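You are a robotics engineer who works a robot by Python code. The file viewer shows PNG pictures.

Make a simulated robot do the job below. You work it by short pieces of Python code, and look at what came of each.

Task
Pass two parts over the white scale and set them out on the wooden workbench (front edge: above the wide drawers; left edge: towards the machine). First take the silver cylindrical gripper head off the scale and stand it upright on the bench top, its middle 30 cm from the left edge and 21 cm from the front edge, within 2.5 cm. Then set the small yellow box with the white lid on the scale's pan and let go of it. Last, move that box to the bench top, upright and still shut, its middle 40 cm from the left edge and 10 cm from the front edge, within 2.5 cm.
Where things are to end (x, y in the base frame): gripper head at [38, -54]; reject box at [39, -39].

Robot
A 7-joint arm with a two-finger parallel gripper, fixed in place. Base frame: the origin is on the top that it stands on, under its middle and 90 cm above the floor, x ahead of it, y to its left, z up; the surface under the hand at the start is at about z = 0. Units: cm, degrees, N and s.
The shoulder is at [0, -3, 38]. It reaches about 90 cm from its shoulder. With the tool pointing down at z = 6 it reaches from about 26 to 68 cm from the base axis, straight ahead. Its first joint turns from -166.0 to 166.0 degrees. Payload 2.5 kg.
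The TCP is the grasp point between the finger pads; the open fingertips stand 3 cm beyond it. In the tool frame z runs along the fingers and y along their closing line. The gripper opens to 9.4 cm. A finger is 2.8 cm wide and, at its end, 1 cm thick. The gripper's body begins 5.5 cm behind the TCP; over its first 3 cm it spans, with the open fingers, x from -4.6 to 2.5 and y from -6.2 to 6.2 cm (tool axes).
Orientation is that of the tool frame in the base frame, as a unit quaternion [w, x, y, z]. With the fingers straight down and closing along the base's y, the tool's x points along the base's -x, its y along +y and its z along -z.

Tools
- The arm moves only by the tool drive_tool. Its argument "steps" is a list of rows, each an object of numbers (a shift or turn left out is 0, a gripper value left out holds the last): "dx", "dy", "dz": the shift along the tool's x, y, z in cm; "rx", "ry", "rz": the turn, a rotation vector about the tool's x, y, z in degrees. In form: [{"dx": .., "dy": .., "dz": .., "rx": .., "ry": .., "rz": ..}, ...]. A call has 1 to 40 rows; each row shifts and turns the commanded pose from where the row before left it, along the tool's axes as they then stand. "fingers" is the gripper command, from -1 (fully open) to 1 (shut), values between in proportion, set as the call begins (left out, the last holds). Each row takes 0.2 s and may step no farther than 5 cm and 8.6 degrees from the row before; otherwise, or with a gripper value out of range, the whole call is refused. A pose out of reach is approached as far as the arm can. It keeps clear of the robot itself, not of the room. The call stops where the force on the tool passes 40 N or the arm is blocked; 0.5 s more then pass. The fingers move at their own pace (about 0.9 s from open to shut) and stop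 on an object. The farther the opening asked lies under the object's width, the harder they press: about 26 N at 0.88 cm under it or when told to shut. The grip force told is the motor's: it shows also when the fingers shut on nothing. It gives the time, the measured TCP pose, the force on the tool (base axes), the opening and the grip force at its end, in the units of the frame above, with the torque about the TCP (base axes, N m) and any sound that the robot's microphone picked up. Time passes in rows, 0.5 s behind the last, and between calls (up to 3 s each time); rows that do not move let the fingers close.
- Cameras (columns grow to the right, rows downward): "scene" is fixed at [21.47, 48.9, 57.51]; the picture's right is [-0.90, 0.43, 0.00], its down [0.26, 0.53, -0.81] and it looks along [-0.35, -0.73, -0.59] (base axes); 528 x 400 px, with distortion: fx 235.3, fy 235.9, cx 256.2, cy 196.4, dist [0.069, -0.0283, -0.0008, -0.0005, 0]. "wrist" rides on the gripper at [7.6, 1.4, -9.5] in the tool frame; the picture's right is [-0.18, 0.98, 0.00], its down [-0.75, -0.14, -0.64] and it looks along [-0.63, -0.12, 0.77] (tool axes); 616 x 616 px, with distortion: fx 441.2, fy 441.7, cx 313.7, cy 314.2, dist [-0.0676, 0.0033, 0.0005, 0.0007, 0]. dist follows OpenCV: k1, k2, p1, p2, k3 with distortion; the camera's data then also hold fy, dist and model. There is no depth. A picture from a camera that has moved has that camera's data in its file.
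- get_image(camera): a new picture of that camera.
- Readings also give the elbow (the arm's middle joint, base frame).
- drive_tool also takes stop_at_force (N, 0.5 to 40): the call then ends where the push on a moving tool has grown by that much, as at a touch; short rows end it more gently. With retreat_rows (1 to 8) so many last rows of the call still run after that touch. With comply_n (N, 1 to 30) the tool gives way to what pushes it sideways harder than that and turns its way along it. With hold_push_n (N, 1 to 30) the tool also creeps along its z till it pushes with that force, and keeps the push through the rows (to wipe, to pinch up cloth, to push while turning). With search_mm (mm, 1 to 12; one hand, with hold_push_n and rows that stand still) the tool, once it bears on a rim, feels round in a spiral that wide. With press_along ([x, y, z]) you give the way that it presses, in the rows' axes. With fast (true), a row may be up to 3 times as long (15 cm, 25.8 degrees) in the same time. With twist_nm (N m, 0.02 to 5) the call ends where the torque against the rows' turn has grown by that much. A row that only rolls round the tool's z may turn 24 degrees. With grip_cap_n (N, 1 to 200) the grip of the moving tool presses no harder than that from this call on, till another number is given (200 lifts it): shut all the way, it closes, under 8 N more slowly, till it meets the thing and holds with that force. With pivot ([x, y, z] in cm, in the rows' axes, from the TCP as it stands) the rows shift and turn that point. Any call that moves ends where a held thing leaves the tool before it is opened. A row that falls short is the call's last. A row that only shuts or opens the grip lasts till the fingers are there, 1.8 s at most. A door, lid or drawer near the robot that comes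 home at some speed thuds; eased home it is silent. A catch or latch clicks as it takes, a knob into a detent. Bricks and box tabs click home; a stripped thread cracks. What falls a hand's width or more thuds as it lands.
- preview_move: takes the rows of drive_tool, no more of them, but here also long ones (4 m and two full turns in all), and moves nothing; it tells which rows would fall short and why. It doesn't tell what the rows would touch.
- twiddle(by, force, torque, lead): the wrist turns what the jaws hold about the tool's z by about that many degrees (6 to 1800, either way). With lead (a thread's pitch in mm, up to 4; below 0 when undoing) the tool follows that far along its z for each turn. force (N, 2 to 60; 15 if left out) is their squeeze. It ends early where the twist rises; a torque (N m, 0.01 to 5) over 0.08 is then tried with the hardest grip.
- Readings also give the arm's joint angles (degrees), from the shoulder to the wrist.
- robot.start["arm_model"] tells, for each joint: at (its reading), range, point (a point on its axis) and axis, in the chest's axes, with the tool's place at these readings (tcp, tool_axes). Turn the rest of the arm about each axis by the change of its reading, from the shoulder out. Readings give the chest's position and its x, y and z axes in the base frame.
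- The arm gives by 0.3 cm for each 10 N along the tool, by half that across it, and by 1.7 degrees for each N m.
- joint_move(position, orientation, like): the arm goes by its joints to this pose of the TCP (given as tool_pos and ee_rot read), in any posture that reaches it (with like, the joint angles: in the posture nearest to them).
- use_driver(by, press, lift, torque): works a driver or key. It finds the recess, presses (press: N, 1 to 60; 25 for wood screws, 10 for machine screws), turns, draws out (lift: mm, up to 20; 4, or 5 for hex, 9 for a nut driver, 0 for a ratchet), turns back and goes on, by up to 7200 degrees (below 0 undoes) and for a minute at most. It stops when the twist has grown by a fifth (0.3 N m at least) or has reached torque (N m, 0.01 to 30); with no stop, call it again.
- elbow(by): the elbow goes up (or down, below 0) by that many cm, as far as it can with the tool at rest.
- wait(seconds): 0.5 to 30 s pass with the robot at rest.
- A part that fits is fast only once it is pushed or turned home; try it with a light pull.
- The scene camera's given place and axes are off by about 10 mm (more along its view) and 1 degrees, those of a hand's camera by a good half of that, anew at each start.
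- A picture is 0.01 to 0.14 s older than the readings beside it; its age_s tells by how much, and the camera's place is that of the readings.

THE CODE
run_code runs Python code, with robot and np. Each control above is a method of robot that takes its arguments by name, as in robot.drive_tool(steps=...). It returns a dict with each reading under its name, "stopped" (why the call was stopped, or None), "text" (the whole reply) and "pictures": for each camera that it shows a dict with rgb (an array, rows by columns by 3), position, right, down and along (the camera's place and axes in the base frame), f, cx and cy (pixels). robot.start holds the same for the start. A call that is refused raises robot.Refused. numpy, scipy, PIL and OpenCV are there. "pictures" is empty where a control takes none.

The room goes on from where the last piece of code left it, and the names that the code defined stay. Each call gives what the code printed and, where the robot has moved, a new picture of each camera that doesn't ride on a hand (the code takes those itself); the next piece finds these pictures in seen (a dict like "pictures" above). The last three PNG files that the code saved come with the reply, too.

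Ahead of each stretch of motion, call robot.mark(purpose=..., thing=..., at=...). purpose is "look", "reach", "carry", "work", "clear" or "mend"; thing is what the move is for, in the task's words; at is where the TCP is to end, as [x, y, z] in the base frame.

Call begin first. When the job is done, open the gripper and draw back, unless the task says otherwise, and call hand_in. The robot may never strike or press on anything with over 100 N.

Request:
begin()

```text
The code runs in /workdir/runs/start0.
clock: 0.0
tool_pos: [28.8, -40.5, 35.83]
ee_rot: [-0.001, -0.001, 1.0, 0.0]
force: [0.5, -1.6, -0.5]
wrist_torque: [0.0, -0.02, 0.01]
gripper_width: 9.39
grasp_force: 0.1
joint angles: [51.2, 22.9, -1.8, 98.6, 0.8, 58.5, -53.2]
elbow: [10.86, -16.61, 70.16]
chest position: [0.04, 0.02, 38.06]
chest axes: [[1.0, 0.0, 0.0], [0.0, 1.0, 0.0], [0.0, 0.0, 1.0]]
at 0 s; pictures: scene
```

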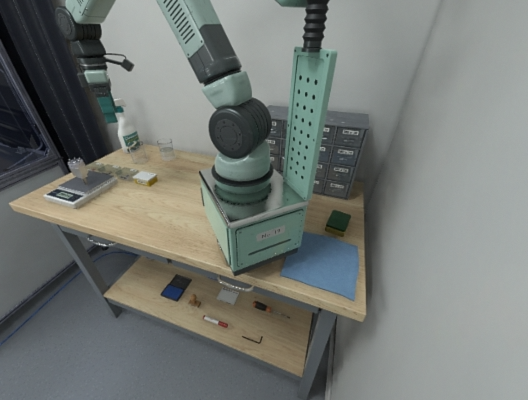

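```python
from PIL import Image
import cv2
print(robot.start.keys())
print(robot.start['arm_model'])
s=robot.get_image(camera='scene'); w=robot.get_image(camera='wrist')
print(s['text']); print(w['text'])
S0=s['pictures']['scene']; W0=w['pictures']['wrist']
print({k:v for k,v in W0.items() if k!='rgb'})
print({k:v for k,v in S0.items() if k!='rgb'})
Image.fromarray(W0['rgb']).resize((1232,1232),Image.LANCZOS).save('w0.png')
Image.fromarray(S0['rgb']).crop((0,110,220,270)).resize((1320,960),Image.LANCZOS).save('s0.png')
```

```text
dict_keys(['stopped', 'text', 'clock', 'tool_pos', 'ee_rot', 'force', 'wrist_torque', 'gripper_width', 'grasp_force', 'joint angles', 'elbow', 'chest position', 'chest axes', 'pictures', 'arm_model'])
{'at': [51.15, 22.92, -1.79, 98.62, 0.82, 58.48, -53.23], 'range': [[-164.0, 164.0], [-84.0, 118.0], [-147.0, 147.0], [2.0, 147.0], [-164.0, 164.0], [-115.0, 115.0], [-172.0, 172.0]], 'point': [[0.0, -3.0, -11.0], [0.0, -3.0, 0.0], [2.68, -6.33, 10.11], [10.99, -16.83, 32.24], [17.5, -25.45, 29.99], [28.75, -40.51, 18.46], [28.75, -40.51, 11.46]], 'axis': [[0.0, 0.0, -1.0], [0.7788, 0.6273, 0.0], [0.2442, -0.3032, 0.9211], [0.7965, 0.6046, -0.0122], [0.5103, -0.6828, -0.5228], [0.801, 0.5986, 0.0], [0.0, 0.0001, -1.0]], 'slides': [False, False, False, False, False, False, False], 'tcp': [28.75, -40.51, -2.04], 'tool_axes': [[-1.0, 0.0, 0.0], [0.0, 1.0, 0.0001], [0.0, 0.0001, -1.0]]}
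taken
taken
{'position': array([ 21.18, -38.86,  45.52]), 'right': array([0.1854, 0.9826, 0.0011]), 'down': array([ 0.7533, -0.1429,  0.642 ]), 'along': array([ 0.6309, -0.1183, -0.7667]), 'f': 441.2, 'cx': 313.7, 'cy': 314.2, 'fy': 441.7, 'dist': array([-0.0676,  0.0033,  0.0005,  0.0007,  0.    ]), 'model': 'radial', 'age_s': 0.028}
{'position': array([21.47, 48.9 , 57.51]), 'right': array([-0.9009,  0.434 ,  0.    ]), 'down': array([ 0.2558,  0.531 , -0.8079]), 'along': array([-0.3506, -0.7278, -0.5894]), 'f': 235.3, 'cx': 256.2, 'cy': 196.4, 'fy': 235.9, 'dist': array([ 0.069 , -0.0283, -0.0008, -0.0005,  0.    ]), 'model': 'radial', 'age_s': 0.025}
at 0 s; pictures: w0.png, s0.png
```

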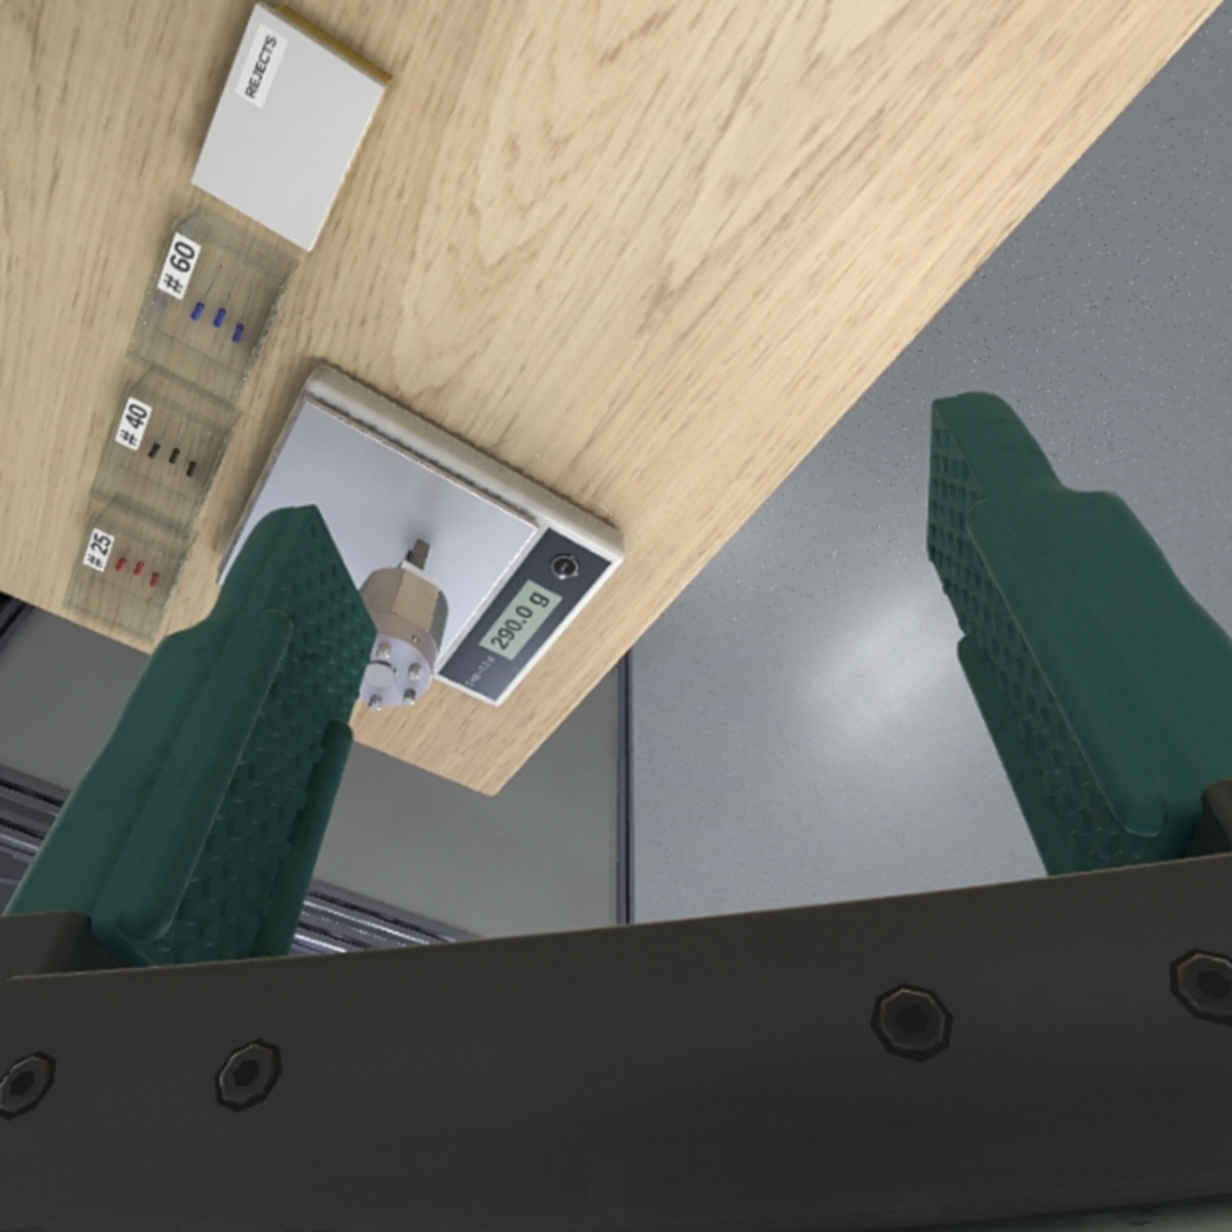

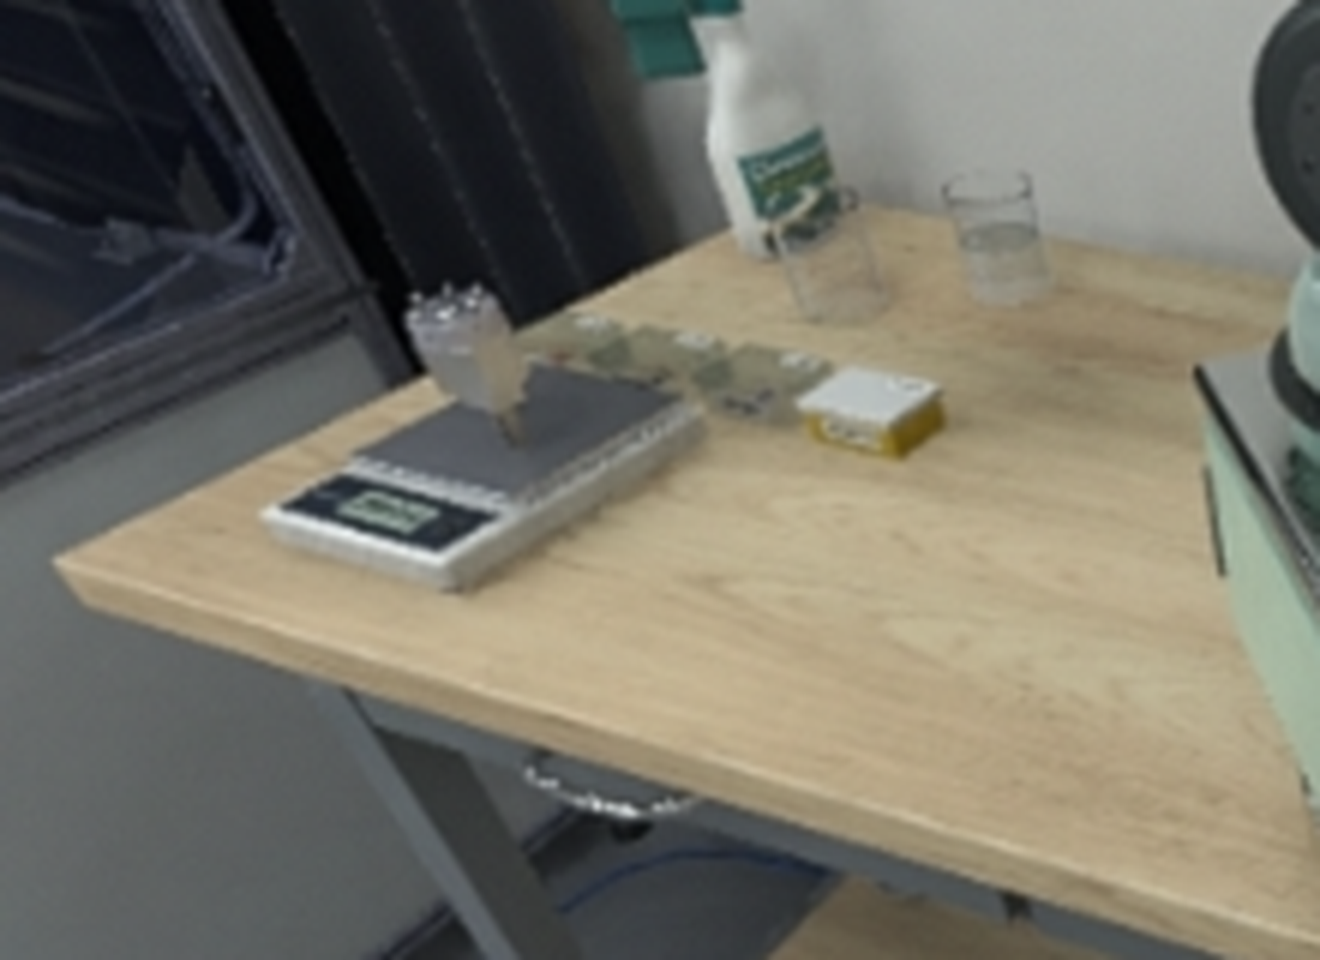

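```python
def K(P): return np.array([[P['f'],0,P['cx']],[0,P['fy'],P['cy']],[0,0,1.]])
def Rm(P): return np.array([P['right'],P['down'],P['along']])
def ray(P,u,v):
    p=cv2.undistortPoints(np.array([[[u,v]]],float),K(P),np.array(P['dist'],float))[0,0]
    d=Rm(P).T@np.array([p[0],p[1],1.]); return np.array(P['position'],float),d/np.linalg.norm(d)
def atz(P,u,v,z=0):
    o,d=ray(P,u,v); return o+d*(z-o[2])/d[2]
def proj(P,X):
    X=np.atleast_2d(np.array(X,float)); Xc=(X-P['position'])@Rm(P).T
    return cv2.projectPoints(Xc,np.zeros(3),np.zeros(3),K(P),np.array(P['dist'],float))[0][:,0]
def tri(obs):
    A=np.zeros((3,3));b=np.zeros(3)
    for P,u,v in obs:
        o,d=ray(P,u,v);M=np.eye(3)-np.outer(d,d);A+=M;b+=M@o
    X=np.linalg.solve(A,b)
    return X,[np.round(proj(P,X)[0]-[u,v],1) for P,u,v in obs]
def crop(P,box,sc,name):
    Image.fromarray(P['rgb']).crop(box).resize(((box[2]-box[0])*sc,(box[3]-box[1])*sc),Image.BICUBIC).save(name)
np.set_printoptions(precision=2,suppress=True)
def w2(u,v): return ((u+.5)/2-.5,(v+.5)/2-.5)
def s6(u,v): return ((u+.5)/6-.5,(v+.5)/6-.5+110)
print('bench corner',atz(W0,*w2(494,795)),atz(S0,*s6(55,562)), tri([(W0,*w2(494,795)),(S0,*s6(55,562))]))
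print('front edge',atz(W0,*w2(1220,2)),atz(W0,*w2(850,400)),'left edge',atz(W0,*w2(2,594)))
for nm,a,b in [('lid1',(258,3),(943,385)),('lid2',(386,86),(886,420)),('lid3',(310,250),(797,404)),('lid4',(192,182),(843,367)),('scaleFR',(623,556),(444,570)),('scaleFL',(498,706),(262,516)),('panFR',(538,524),(512,497)),('panBR',(307,393),(680,397))]:
    print(nm,tri([(W0,*w2(*a)),(S0,*s6(*b))]))
crop(W0,(150,240,270,380),8,'a.png')
# average the scene
acc=[robot.get_image(camera='scene')['pictures']['scene']['rgb'].astype(float) for i in range(8)]
S0=dict(S0);S0['rgb']=np.mean(acc,0).round().astype(np.uint8)
crop(S0,(40,145,130,215),14,'b.png')
```

```text
bench corner [ 73.69 -59.66   0.  ] [ 74.57 -59.11   0.  ] (array([ 74.92, -60.11,  -0.74]), [array([-0.1,  1.5]), array([0.8, 0.3])])
front edge [ 28.03 -13.52   0.  ] [ 44.61 -30.65   0.  ] left edge [ 47.73 -86.81   0.  ]
lid1 (array([ 21.16, -54.3 ,   2.34]), [array([2.2, 5.9]), array([ 1. , -0.2])])
lid2 (array([ 25.33, -50.02,   2.75]), [array([1.9, 6.7]), array([ 1.4, -0.2])])
lid3 (array([ 31.12, -56.21,   2.09]), [array([1. , 3.6]), array([ 0.9, -0. ])])
lid4 (array([ 27.34, -60.39,   2.18]), [array([2.8, 7.5]), array([ 1.6, -0.1])])
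scaleFR (array([ 51.78, -44.88,   1.59]), [array([0. , 1.2]), array([0.5, 0.1])])
scaleFL (array([ 62.46, -55.84,   1.89]), [array([-0.,  1.]), array([0.5, 0.2])])
panFR (array([ 47.76, -49.04,   3.22]), [array([0.2, 2.8]), array([1. , 0.2])])
panBR (array([ 38.09, -59.07,   2.8 ]), [array([1.3, 5.9]), array([1.7, 0.2])])
at 0 s; pictures: a.png, b.png
```

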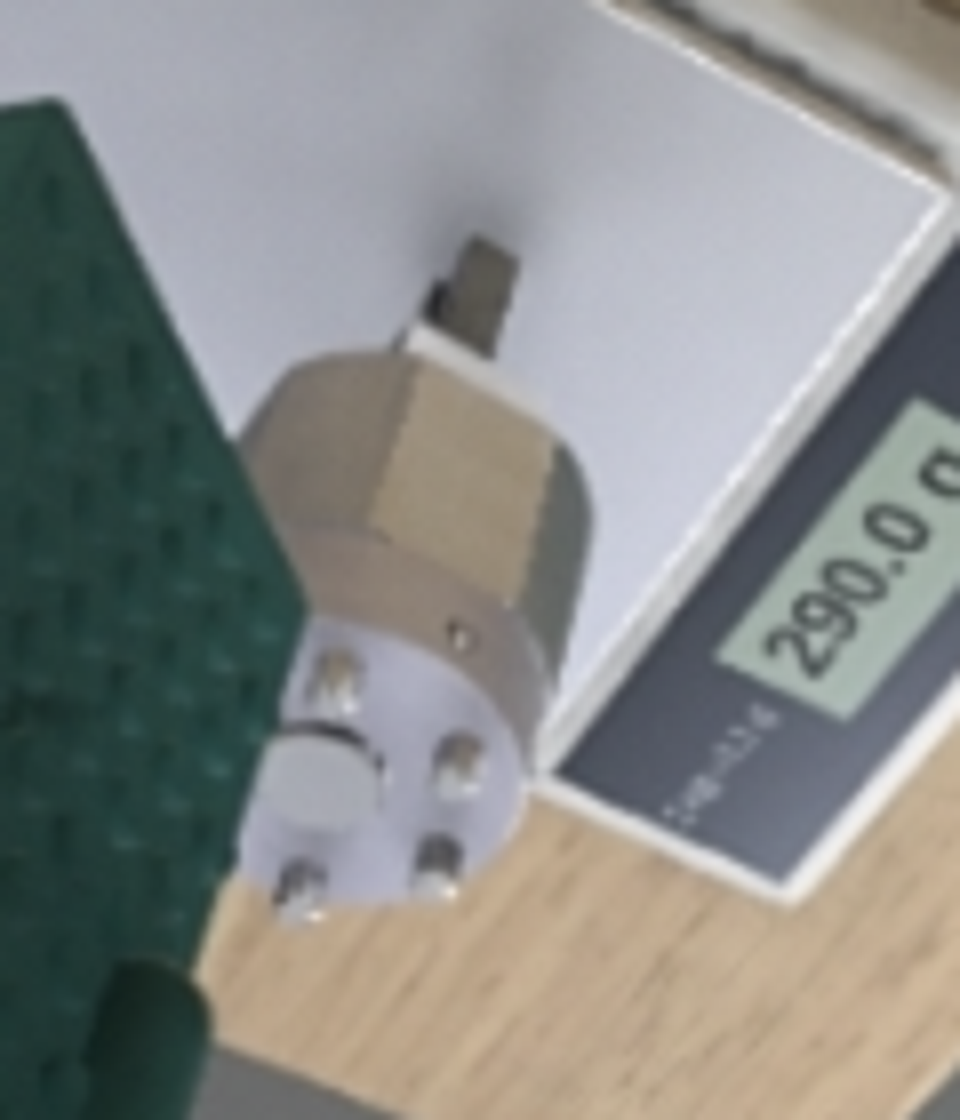

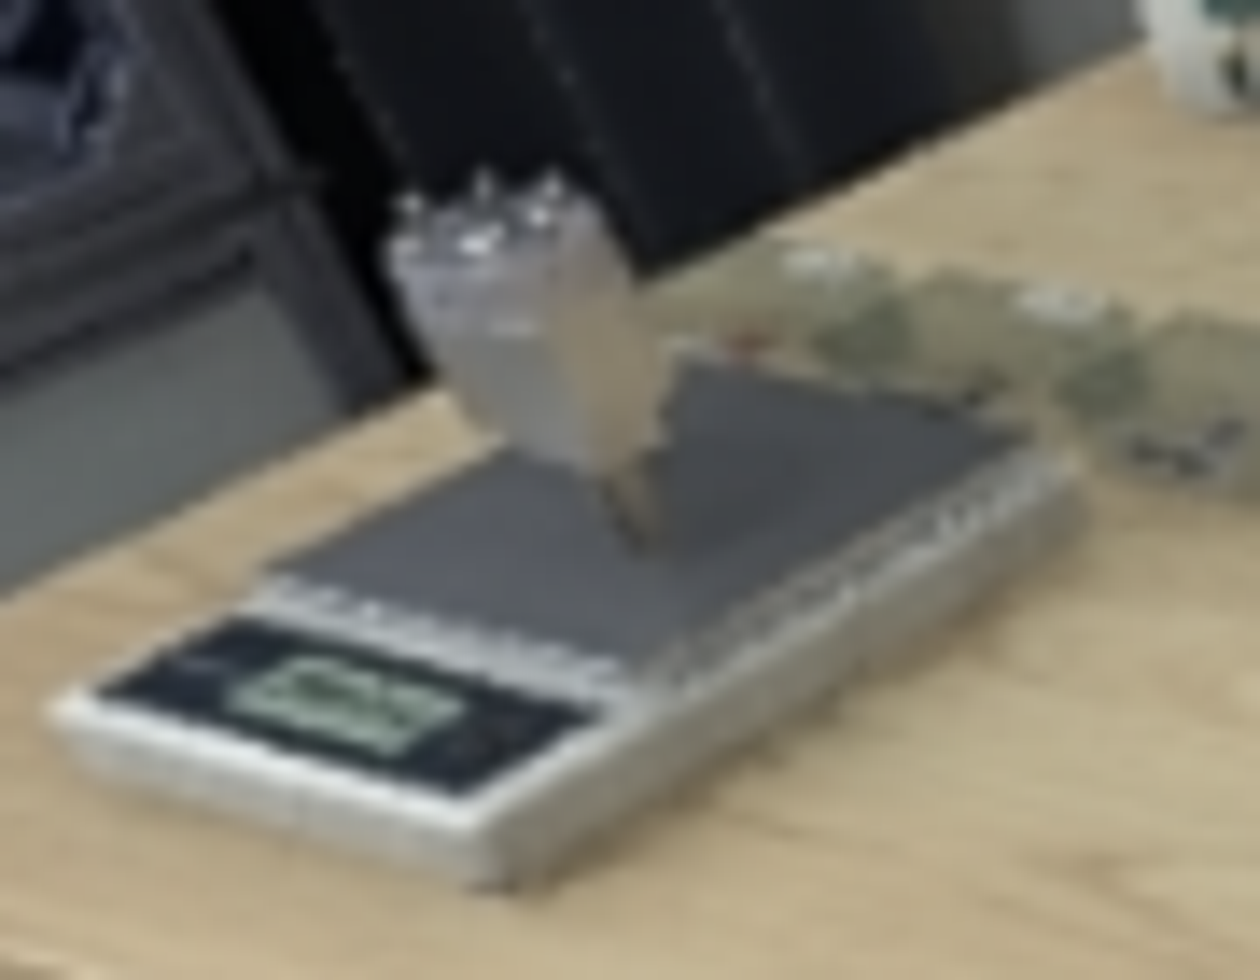

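```python
def c(box,sc,u,v): return ((u+.5)/sc-.5+box[0],(v+.5)/sc-.5+box[1])
A=lambda u,v:c((150,240),8,u,v); B=lambda u,v:c((40,145),14,u,v)
print('top',tri([(W0,*A(320,782)),(S0,*B(483,215))]))
print('foot',tri([(W0,*A(497,243)),(S0,*B(655,548))]))
for z in (2.5,3,3.5):
    print(z,'foot',atz(W0,*A(475,233),z),atz(W0,*A(520,255),z),'pan',atz(W0,*w2(538,524),z),atz(W0,*w2(307,393),z))
for z in (10,11,12,13): print(z,atz(W0,*A(320,782),z))
crop(W0,(80,0,210,140),8,'a.png')
crop(S0,(115,155,170,200),22,'b.png')
```

```text
top (array([ 48.04, -56.36,  13.87]), [array([0. , 1.4]), array([0.4, 0.2])])
foot (array([ 47.69, -55.88,   3.19]), [array([0.3, 3.3]), array([1.2, 0.3])])
2.5 foot [ 47.43 -56.31   2.5 ] [ 47.93 -55.78   2.5 ] pan [ 47.83 -49.15   2.5 ] [ 37.55 -59.08   2.5 ]
3 foot [ 47.13 -56.11   3.  ] [ 47.62 -55.58   3.  ] pan [ 47.52 -49.03   3.  ] [ 37.36 -58.85   3.  ]
3.5 foot [ 46.82 -55.9    3.5 ] [ 47.31 -55.39   3.5 ] pan [ 47.21 -48.91   3.5 ] [ 37.17 -58.61   3.5 ]
10 [ 51.12 -58.43  10.  ]
11 [ 50.28 -57.88  11.  ]
12 [ 49.43 -57.33  12.  ]
13 [ 48.59 -56.78  13.  ]
at 0 s; pictures: a.png, b.png
```

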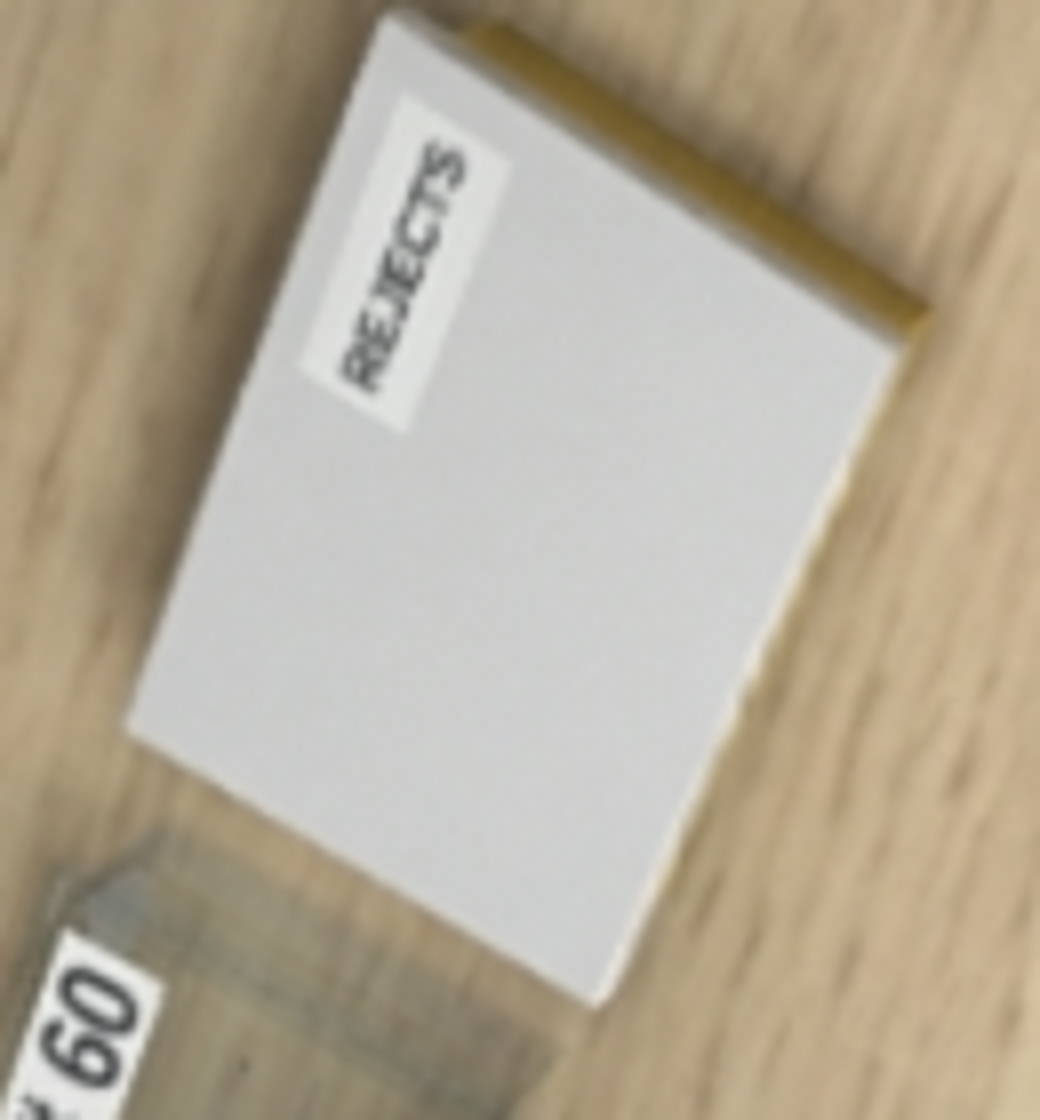

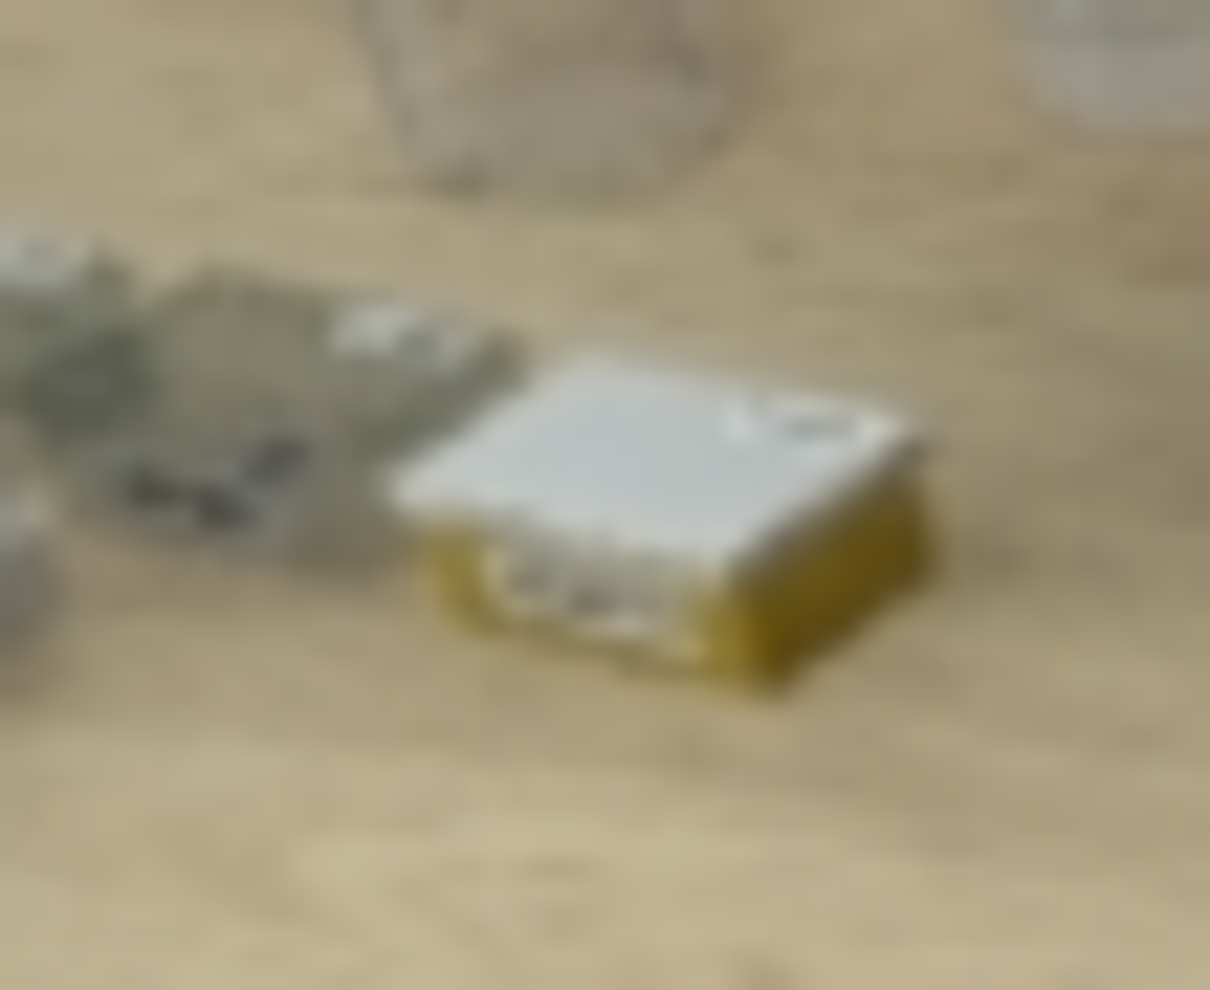

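```python
from scipy.spatial.transform import Rotation as Ro, Slerp
def Rq(q): return Ro.from_quat([q[1],q[2],q[3],q[0]])
def orient(az,tilt):
    a=np.radians(az);t=np.radians(tilt)
    r=np.array([np.cos(a),np.sin(a),0]); y=np.array([-np.sin(a),np.cos(a),0])
    z=np.sin(t)*r+np.array([0,0,-np.cos(t)]); x=np.cross(y,z)
    return Ro.from_matrix(np.array([x,y,z]).T)
cmd={'p':np.array([28.75,-40.51,35.9]),'R':orient(0,0)}
def rows_from(poses,p=None,R=None):
    p=cmd['p'] if p is None else p; R=cmd['R'] if R is None else R
    rows=[]
    for q,Q in poses:
        d=R.inv().apply(q-p); r=(R.inv()*Q).as_rotvec(degrees=True)
        rows.append(dict(zip(['dx','dy','dz','rx','ry','rz'],[float(x) for x in list(d)+list(r)])))
        p,R=q,Q
    return rows
def bez(ctrl,s):
    c=[np.array(x,float) for x in ctrl]
    while len(c)>1: c=[a*(1-s)+b*s for a,b in zip(c[:-1],c[1:])]
    return c[0]
def path(ctrl,R1,n,rspan=(0,1)):
    ctrl=[cmd['p']]+list(ctrl)
    ss=np.linspace(0,1,400); pts=np.array([bez(ctrl,s) for s in ss])
    L=np.r_[0,np.cumsum(np.linalg.norm(np.diff(pts,axis=0),axis=1))]+ss*1e-9; L/=L[-1]
    sl=Slerp([0,1],Ro.concatenate([cmd['R'],R1])); out=[]
    for i in range(1,n+1):
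        t=i/n; e=t*t*(3-2*t)
        out.append((bez(ctrl,np.interp(e,L,ss)),sl(float(np.clip((e-rspan[0])/(rspan[1]-rspan[0]),0,1)))))
    return out
log=[]
def go(poses,**kw):
    r=robot.drive_tool(steps=rows_from(poses),**kw)
    if r['stopped']: cmd['p']=np.array(r['tool_pos'],float); cmd['R']=Rq(r['ee_rot'])
    else: cmd['p'],cmd['R']=poses[-1]
    log.append(r); print(r['text']); print('aim',poses[-1][0],'rot err (base, deg)',(Rq(r['ee_rot'])*poses[-1][1].inv()).as_rotvec(degrees=True))
    return r
def wpic(n=4):
    ps=[robot.get_image(camera='wrist')['pictures']['wrist'] for i in range(n)]
    P=dict(ps[-1]);P['rgb']=np.mean([p['rgb'].astype(float) for p in ps],0).round().astype(np.uint8);return P
G=np.array([48.0,-56.3,10.5])
for t in (10,14,18,22):
    R1=orient(-45,t); z=R1.apply([0,0,1])
    ps=path([G-22*z,G-13*z],R1,12)+[(G-9*z,R1),(G-4.5*z,R1),(G,R1)]
    print(t,robot.preview_move(steps=rows_from(ps))['text'])
```

```text
10 every row is in reach
14 every row is in reach
18 every row is in reach
22 every row is in reach
at 0 s; pictures: scene
```

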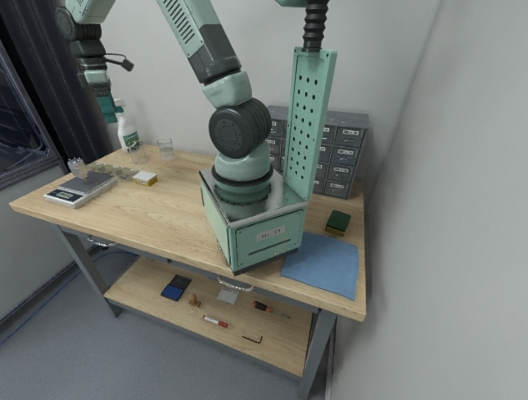

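```python
RH=orient(-45,16); zH=RH.apply([0,0,1])
robot.mark(purpose='reach',thing='gripper head',at=G.tolist())
r=go(path([G-23*zH,G-13*zH],RH,13))
W1=wpic()
Image.fromarray(W1['rgb']).resize((1232,1232),Image.LANCZOS).save('w1.png')
```

```text
clock: 3.1
tool_pos: [45.57, -53.67, 23.07]
ee_rot: [0.126, 0.38, 0.915, -0.054]
force: [0.5, 0.1, 0.3]
wrist_torque: [0.02, -0.01, 0.03]
gripper_width: 9.39
grasp_force: 0.1
joint angles: [43.5, 56.3, -9.9, 63.2, 12.4, 45.6, -10.2]
elbow: [23.08, -25.6, 55.17]
joints allow a turn about the tool's z of: [200.0, -190.0]
chest position: [0.04, 0.02, 38.06]
chest axes: [[1.0, 0.0, 0.0], [0.0, 1.0, 0.0], [0.0, 0.0, 1.0]]
aim [ 45.47 -53.77  23.  ] rot err (base, deg) [ 0.05  0.3  -0.13]
at 3 s; pictures: scene, w1.png
```

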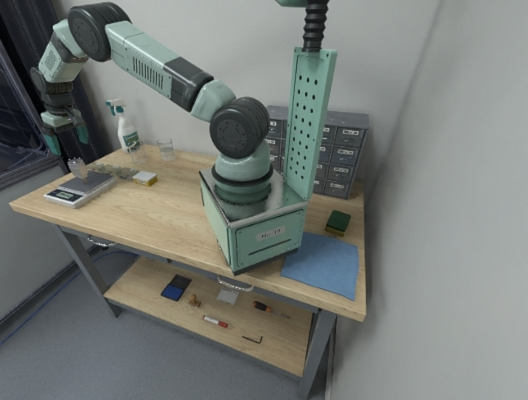

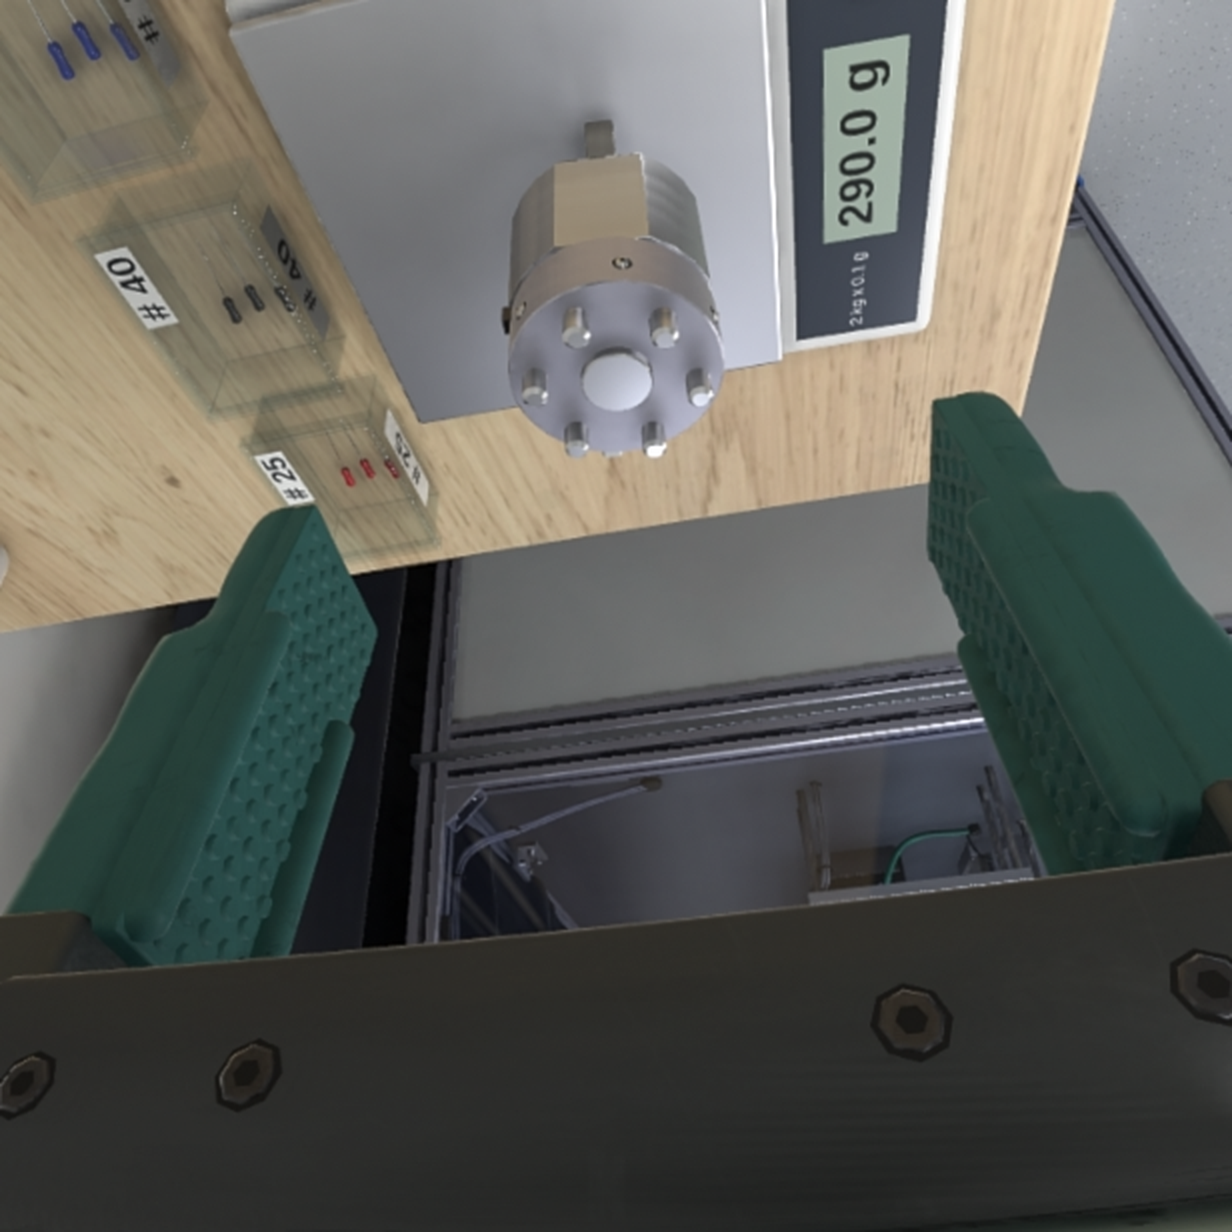

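```python
crop(W1,(230,40,390,250),6,'a.png')
print('top',tri([(W0,*A(320,782)),(W1,*w2(617,382))]))
print('foot L',tri([(W0,*A(475,233)),(W1,*w2(585,123))]))
print('foot R',tri([(W0,*A(520,255)),(W1,*w2(612,120))]))
print('flat bottom L',tri([(W0,*A(420,365)),(W1,*w2(555,165))]))
print('flat bottom R',tri([(W0,*A(555,425)),(W1,*w2(641,155))]))
print('flat top L',tri([(W0,*A(368,520)),(W1,*w2(553,247))]))
print('flat top R',tri([(W0,*A(520,595)),(W1,*w2(648,236))]))
print('pan BR',tri([(W0,*w2(306,393)),(W1,*w2(231,33))]))
print('lcd',tri([(W0,*A(715,660)),(W1,*w2(823,244))]),tri([(W0,*A(846,722)),(W1,*w2(897,232))]),tri([(W0,*A(915,397)),(W1,*w2(823,50))]))
print('panel',tri([(W0,*A(782,878)),(W1,*w2(916,321))]),tri([(W0,*A(560,775)),(W1,*w2(797,341))]))
crop(W0,(100,170,330,370),5,'b.png')
```

```text
top (array([ 47.47, -56.1 ,  14.42]), [array([-0.8,  0.7]), array([ 0.4, -2.1])])
foot L (array([ 46.65, -55.81,   3.79]), [array([-0.2,  0. ]), array([ 0.2, -0.4])])
foot R (array([ 47.37, -55.45,   3.41]), [array([-0.2,  0. ]), array([ 0.2, -0.3])])
flat bottom L (array([ 45.15, -54.98,   9.19]), [array([-0.2,  0. ]), array([ 0.1, -0.3])])
flat bottom R (array([ 47.07, -53.99,   8.23]), [array([-0.4,  0.1]), array([ 0.4, -0.7])])
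flat top L (array([ 45.23, -55.12,  12.3 ]), [array([-1. ,  0.5]), array([ 0.8, -2.3])])
flat top R (array([ 46.98, -53.88,  11.95]), [array([-1.4,  0.6]), array([ 1.5, -3. ])])
pan BR (array([ 37.25, -58.9 ,   3.35]), [array([-1.4,  0.6]), array([ 0.8, -2.8])])
lcd (array([ 56.1 , -55.26,   2.47]), [array([-0.1, -0. ]), array([ 0.1, -0.1])]) (array([ 58.31, -53.69,   1.88]), [array([ 0.2, -0. ]), array([-0.5,  0.3])]) (array([ 51.65, -50.72,   2.38]), [array([ 0.1, -0. ]), array([-0.3,  0.2])])
panel (array([ 63.13, -56.42,   0.23]), [array([ 0.1, -0. ]), array([-0.2,  0.2])]) (array([ 58.24, -58.74,   2.32]), [array([-0.8,  0.4]), array([ 0.7, -1.4])])
at 3 s; pictures: a.png, b.png
```

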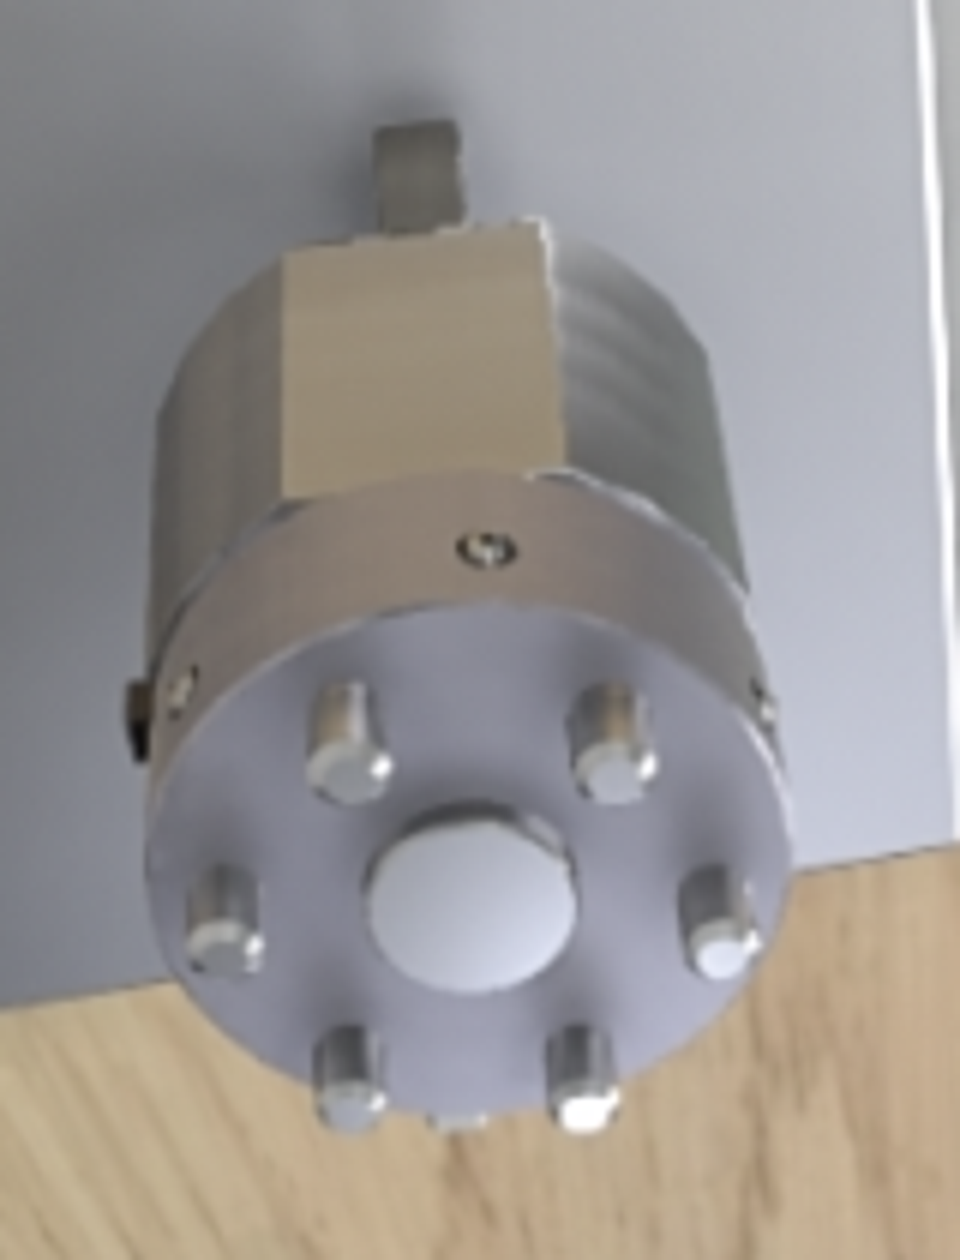

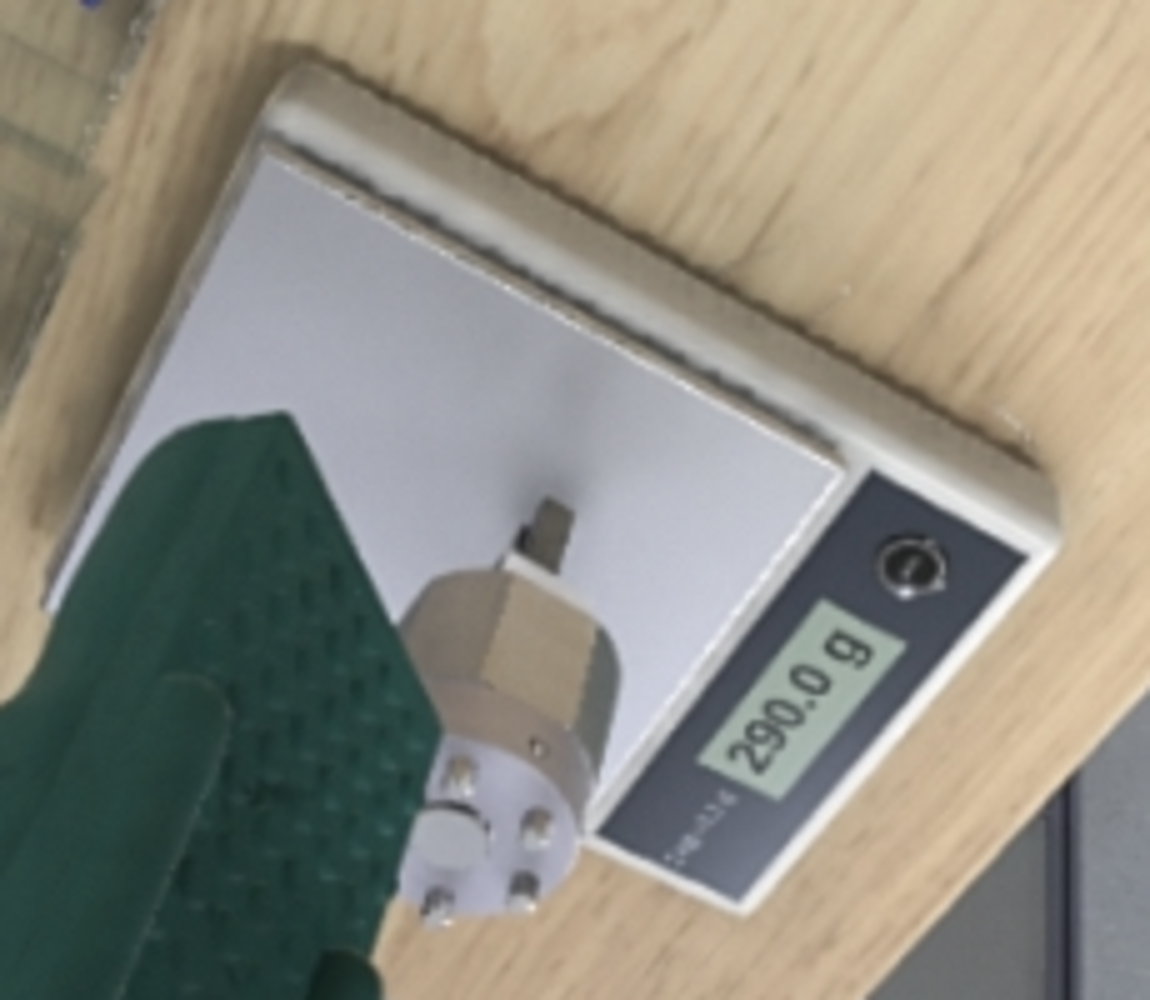

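```python
def spic(n=8):
    ps=[robot.get_image(camera='scene')['pictures']['scene'] for i in range(n)]
    P=dict(ps[-1]);P['rgb']=np.mean([p['rgb'].astype(float) for p in ps],0).round().astype(np.uint8);return P
S1=spic()
crop(S1,(30,100,130,210),11,'b.png')
W0['tp']=np.array(robot.start['tool_pos']);W0['tR']=Rq(robot.start['ee_rot'])
W1['tp']=np.array(r['tool_pos']);W1['tR']=Rq(r['ee_rot'])
for P in (W0,W1):
    print(P['tR'].inv().apply(P['position']-P['tp']), np.round(P['tR'].inv().apply(Rm(P)),4).tolist())
WT=dict(W1);WT['position']=W1['tR'].inv().apply(W1['position']-W1['tp'])
WT['right'],WT['down'],WT['along']=W1['tR'].inv().apply(Rm(W1))
for nm,p in [('L near tip',(315,505)),('L far tip',(377,630)),('R near tip',(932,402)),('R far tip',(927,555))]:
    print(nm,atz(WT,*w2(*p),3.0))
im=Image.new('RGB',(1440,1080))
im.paste(Image.fromarray(W1['rgb']).crop((110,240,200,375)).resize((720,1080),Image.BICUBIC),(0,0))
im.paste(Image.fromarray(W0['rgb']).crop((450,190,540,325)).resize((720,1080),Image.BICUBIC),(720,0))
im.save('a.png')
```

```text
[ 7.64  1.66 -9.67] [[-0.1874, 0.9822, -0.0015], [-0.7517, -0.1444, -0.6435], [-0.6322, -0.1196, 0.7654]]
[ 7.54  1.41 -9.53] [[-0.1843, 0.9829, -0.0006], [-0.7536, -0.1417, -0.6419], [-0.6309, -0.1179, 0.7668]]
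L near tip [ 0.85 -5.17  3.  ]
L far tip [-1.93 -5.12  3.  ]
R near tip [0.84 4.92 3.  ]
R far tip [-2.09  4.91  3.  ]
at 3 s; pictures: b.png, a.png
```

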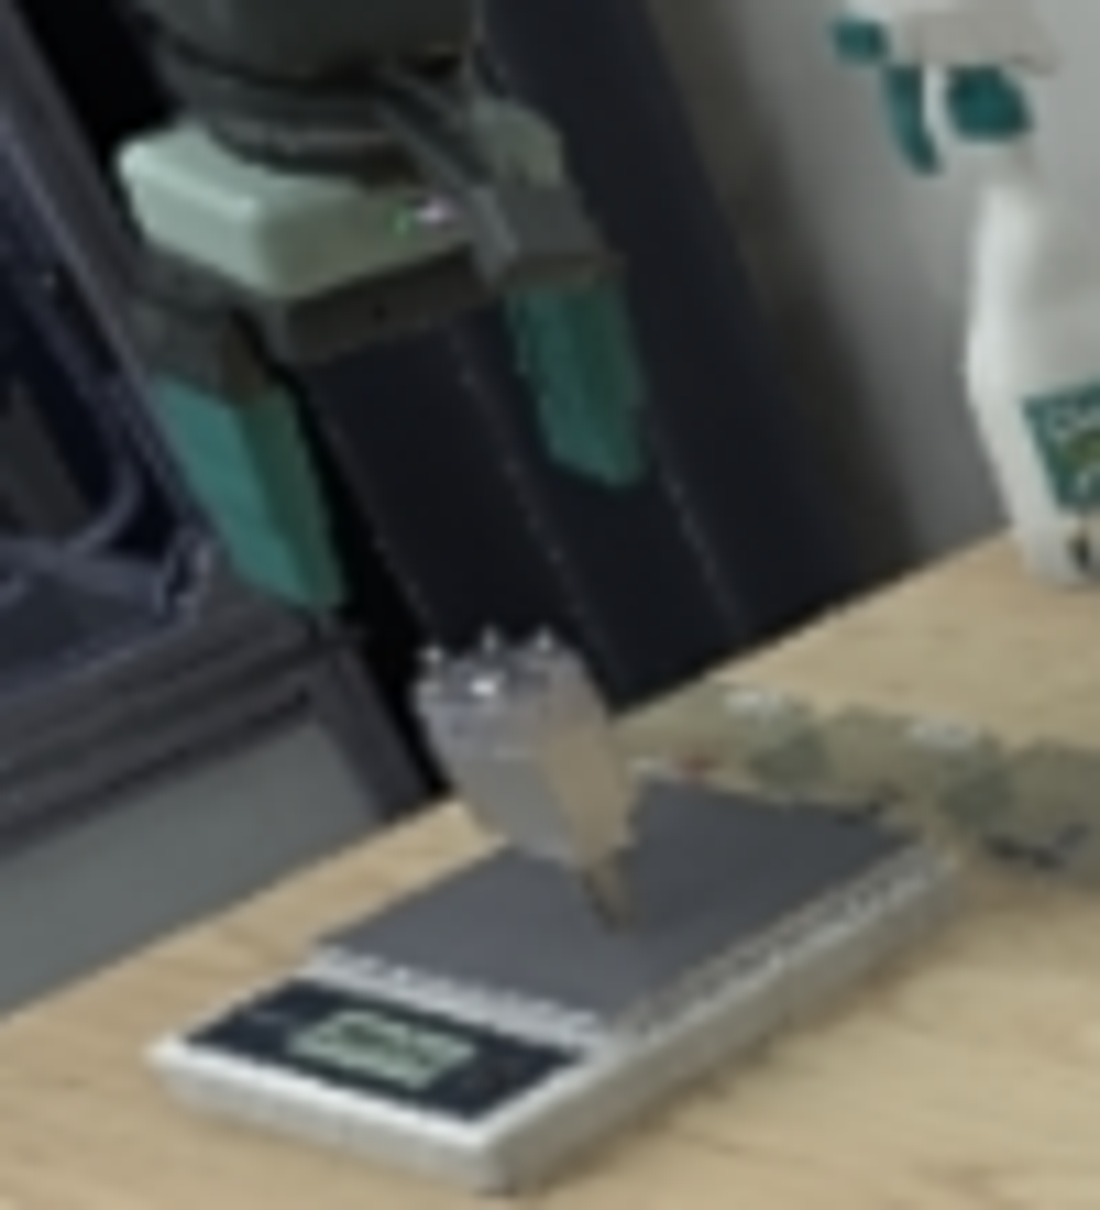

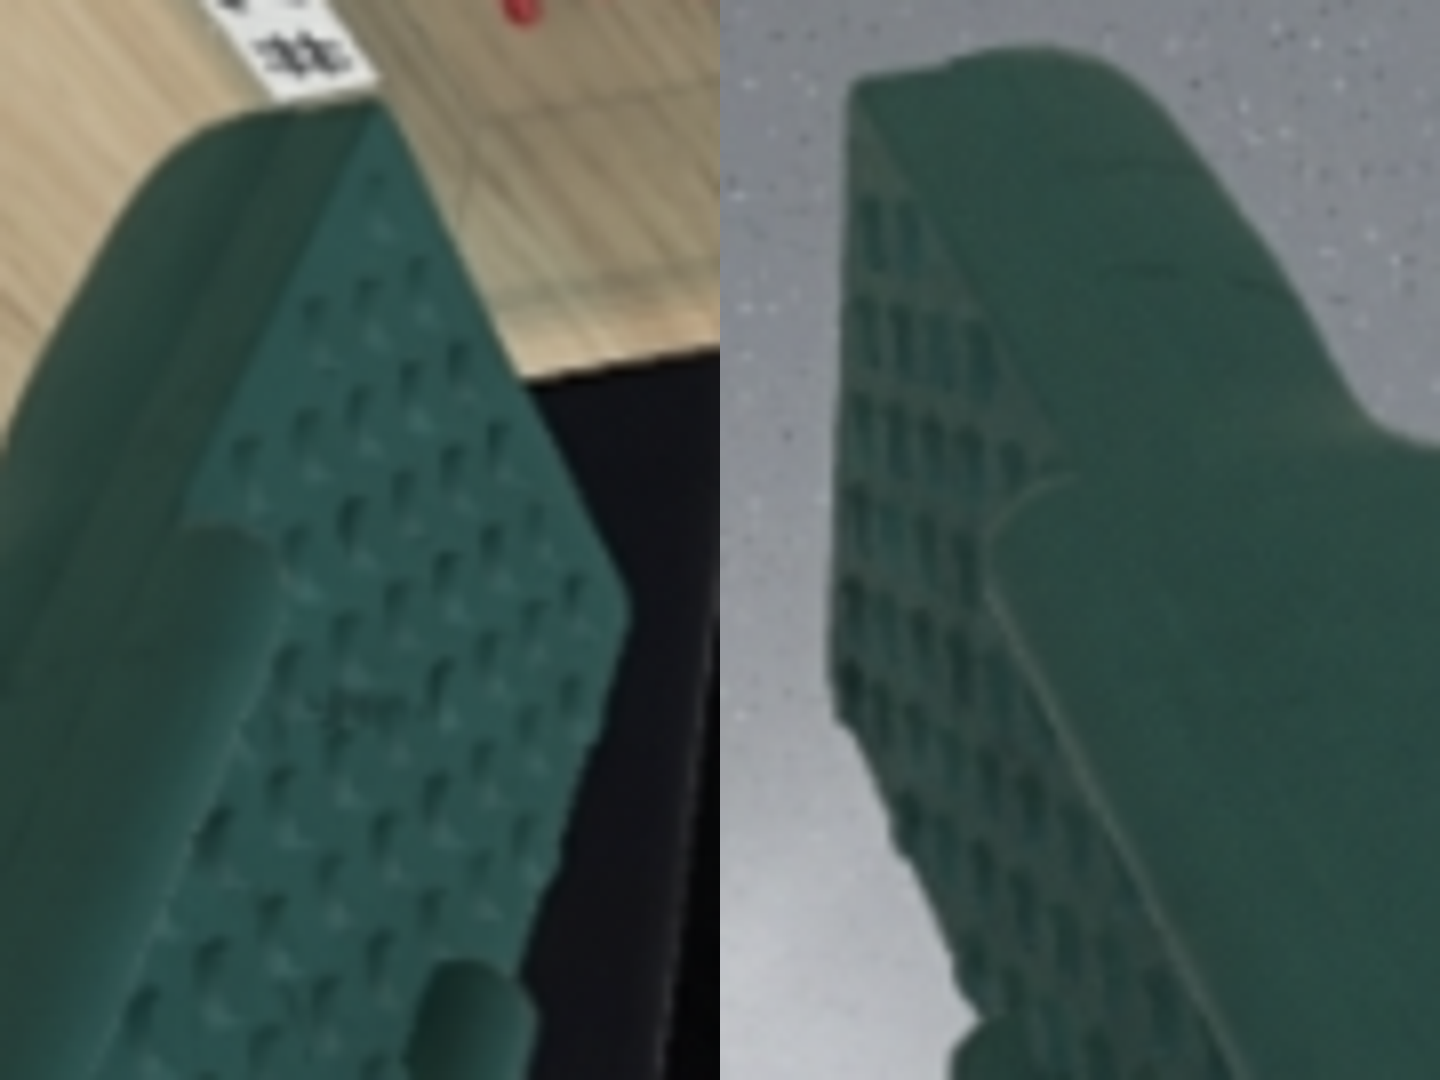

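```python
G=np.array([47.5,-56.3,11.3])
robot.mark(purpose='reach',thing='gripper head',at=G.tolist())
r=go(path([G-6.0*zH],RH,5))
def wp(r):
    P=wpic();P['tp']=np.array(r['tool_pos']);P['tR']=Rq(r['ee_rot']);P['cp']=cmd['p'].copy();P['cR']=cmd['R']
    print('cam in tool',P['tR'].inv().apply(P['position']-P['tp']));return P
W2=wp(r)
Image.fromarray(W2['rgb']).resize((1232,1232),Image.LANCZOS).save('w1.png')
crop(W2,(210,70,420,320),5,'a.png')
```

```text
clock: 4.5
tool_pos: [46.35, -55.01, 17.02]
ee_rot: [0.126, 0.379, 0.915, -0.053]
force: [0.5, -0.3, 0.3]
wrist_torque: [0.01, 0.01, 0.01]
gripper_width: 9.39
grasp_force: 0.2
joint angles: [44.5, 64.6, -9.2, 57.1, 12.9, 43.4, -10.3]
elbow: [24.07, -27.74, 50.06]
joints allow a turn about the tool's z of: [200.0, -190.0]
chest position: [0.04, 0.02, 38.06]
chest axes: [[1.0, 0.0, 0.0], [0.0, 1.0, 0.0], [0.0, 0.0, 1.0]]
aim [ 46.33 -55.13  17.07] rot err (base, deg) [ 0.14  0.26 -0.01]
cam in tool [ 7.56  1.54 -9.53]
at 5 s; pictures: scene, w1.png, a.png
```

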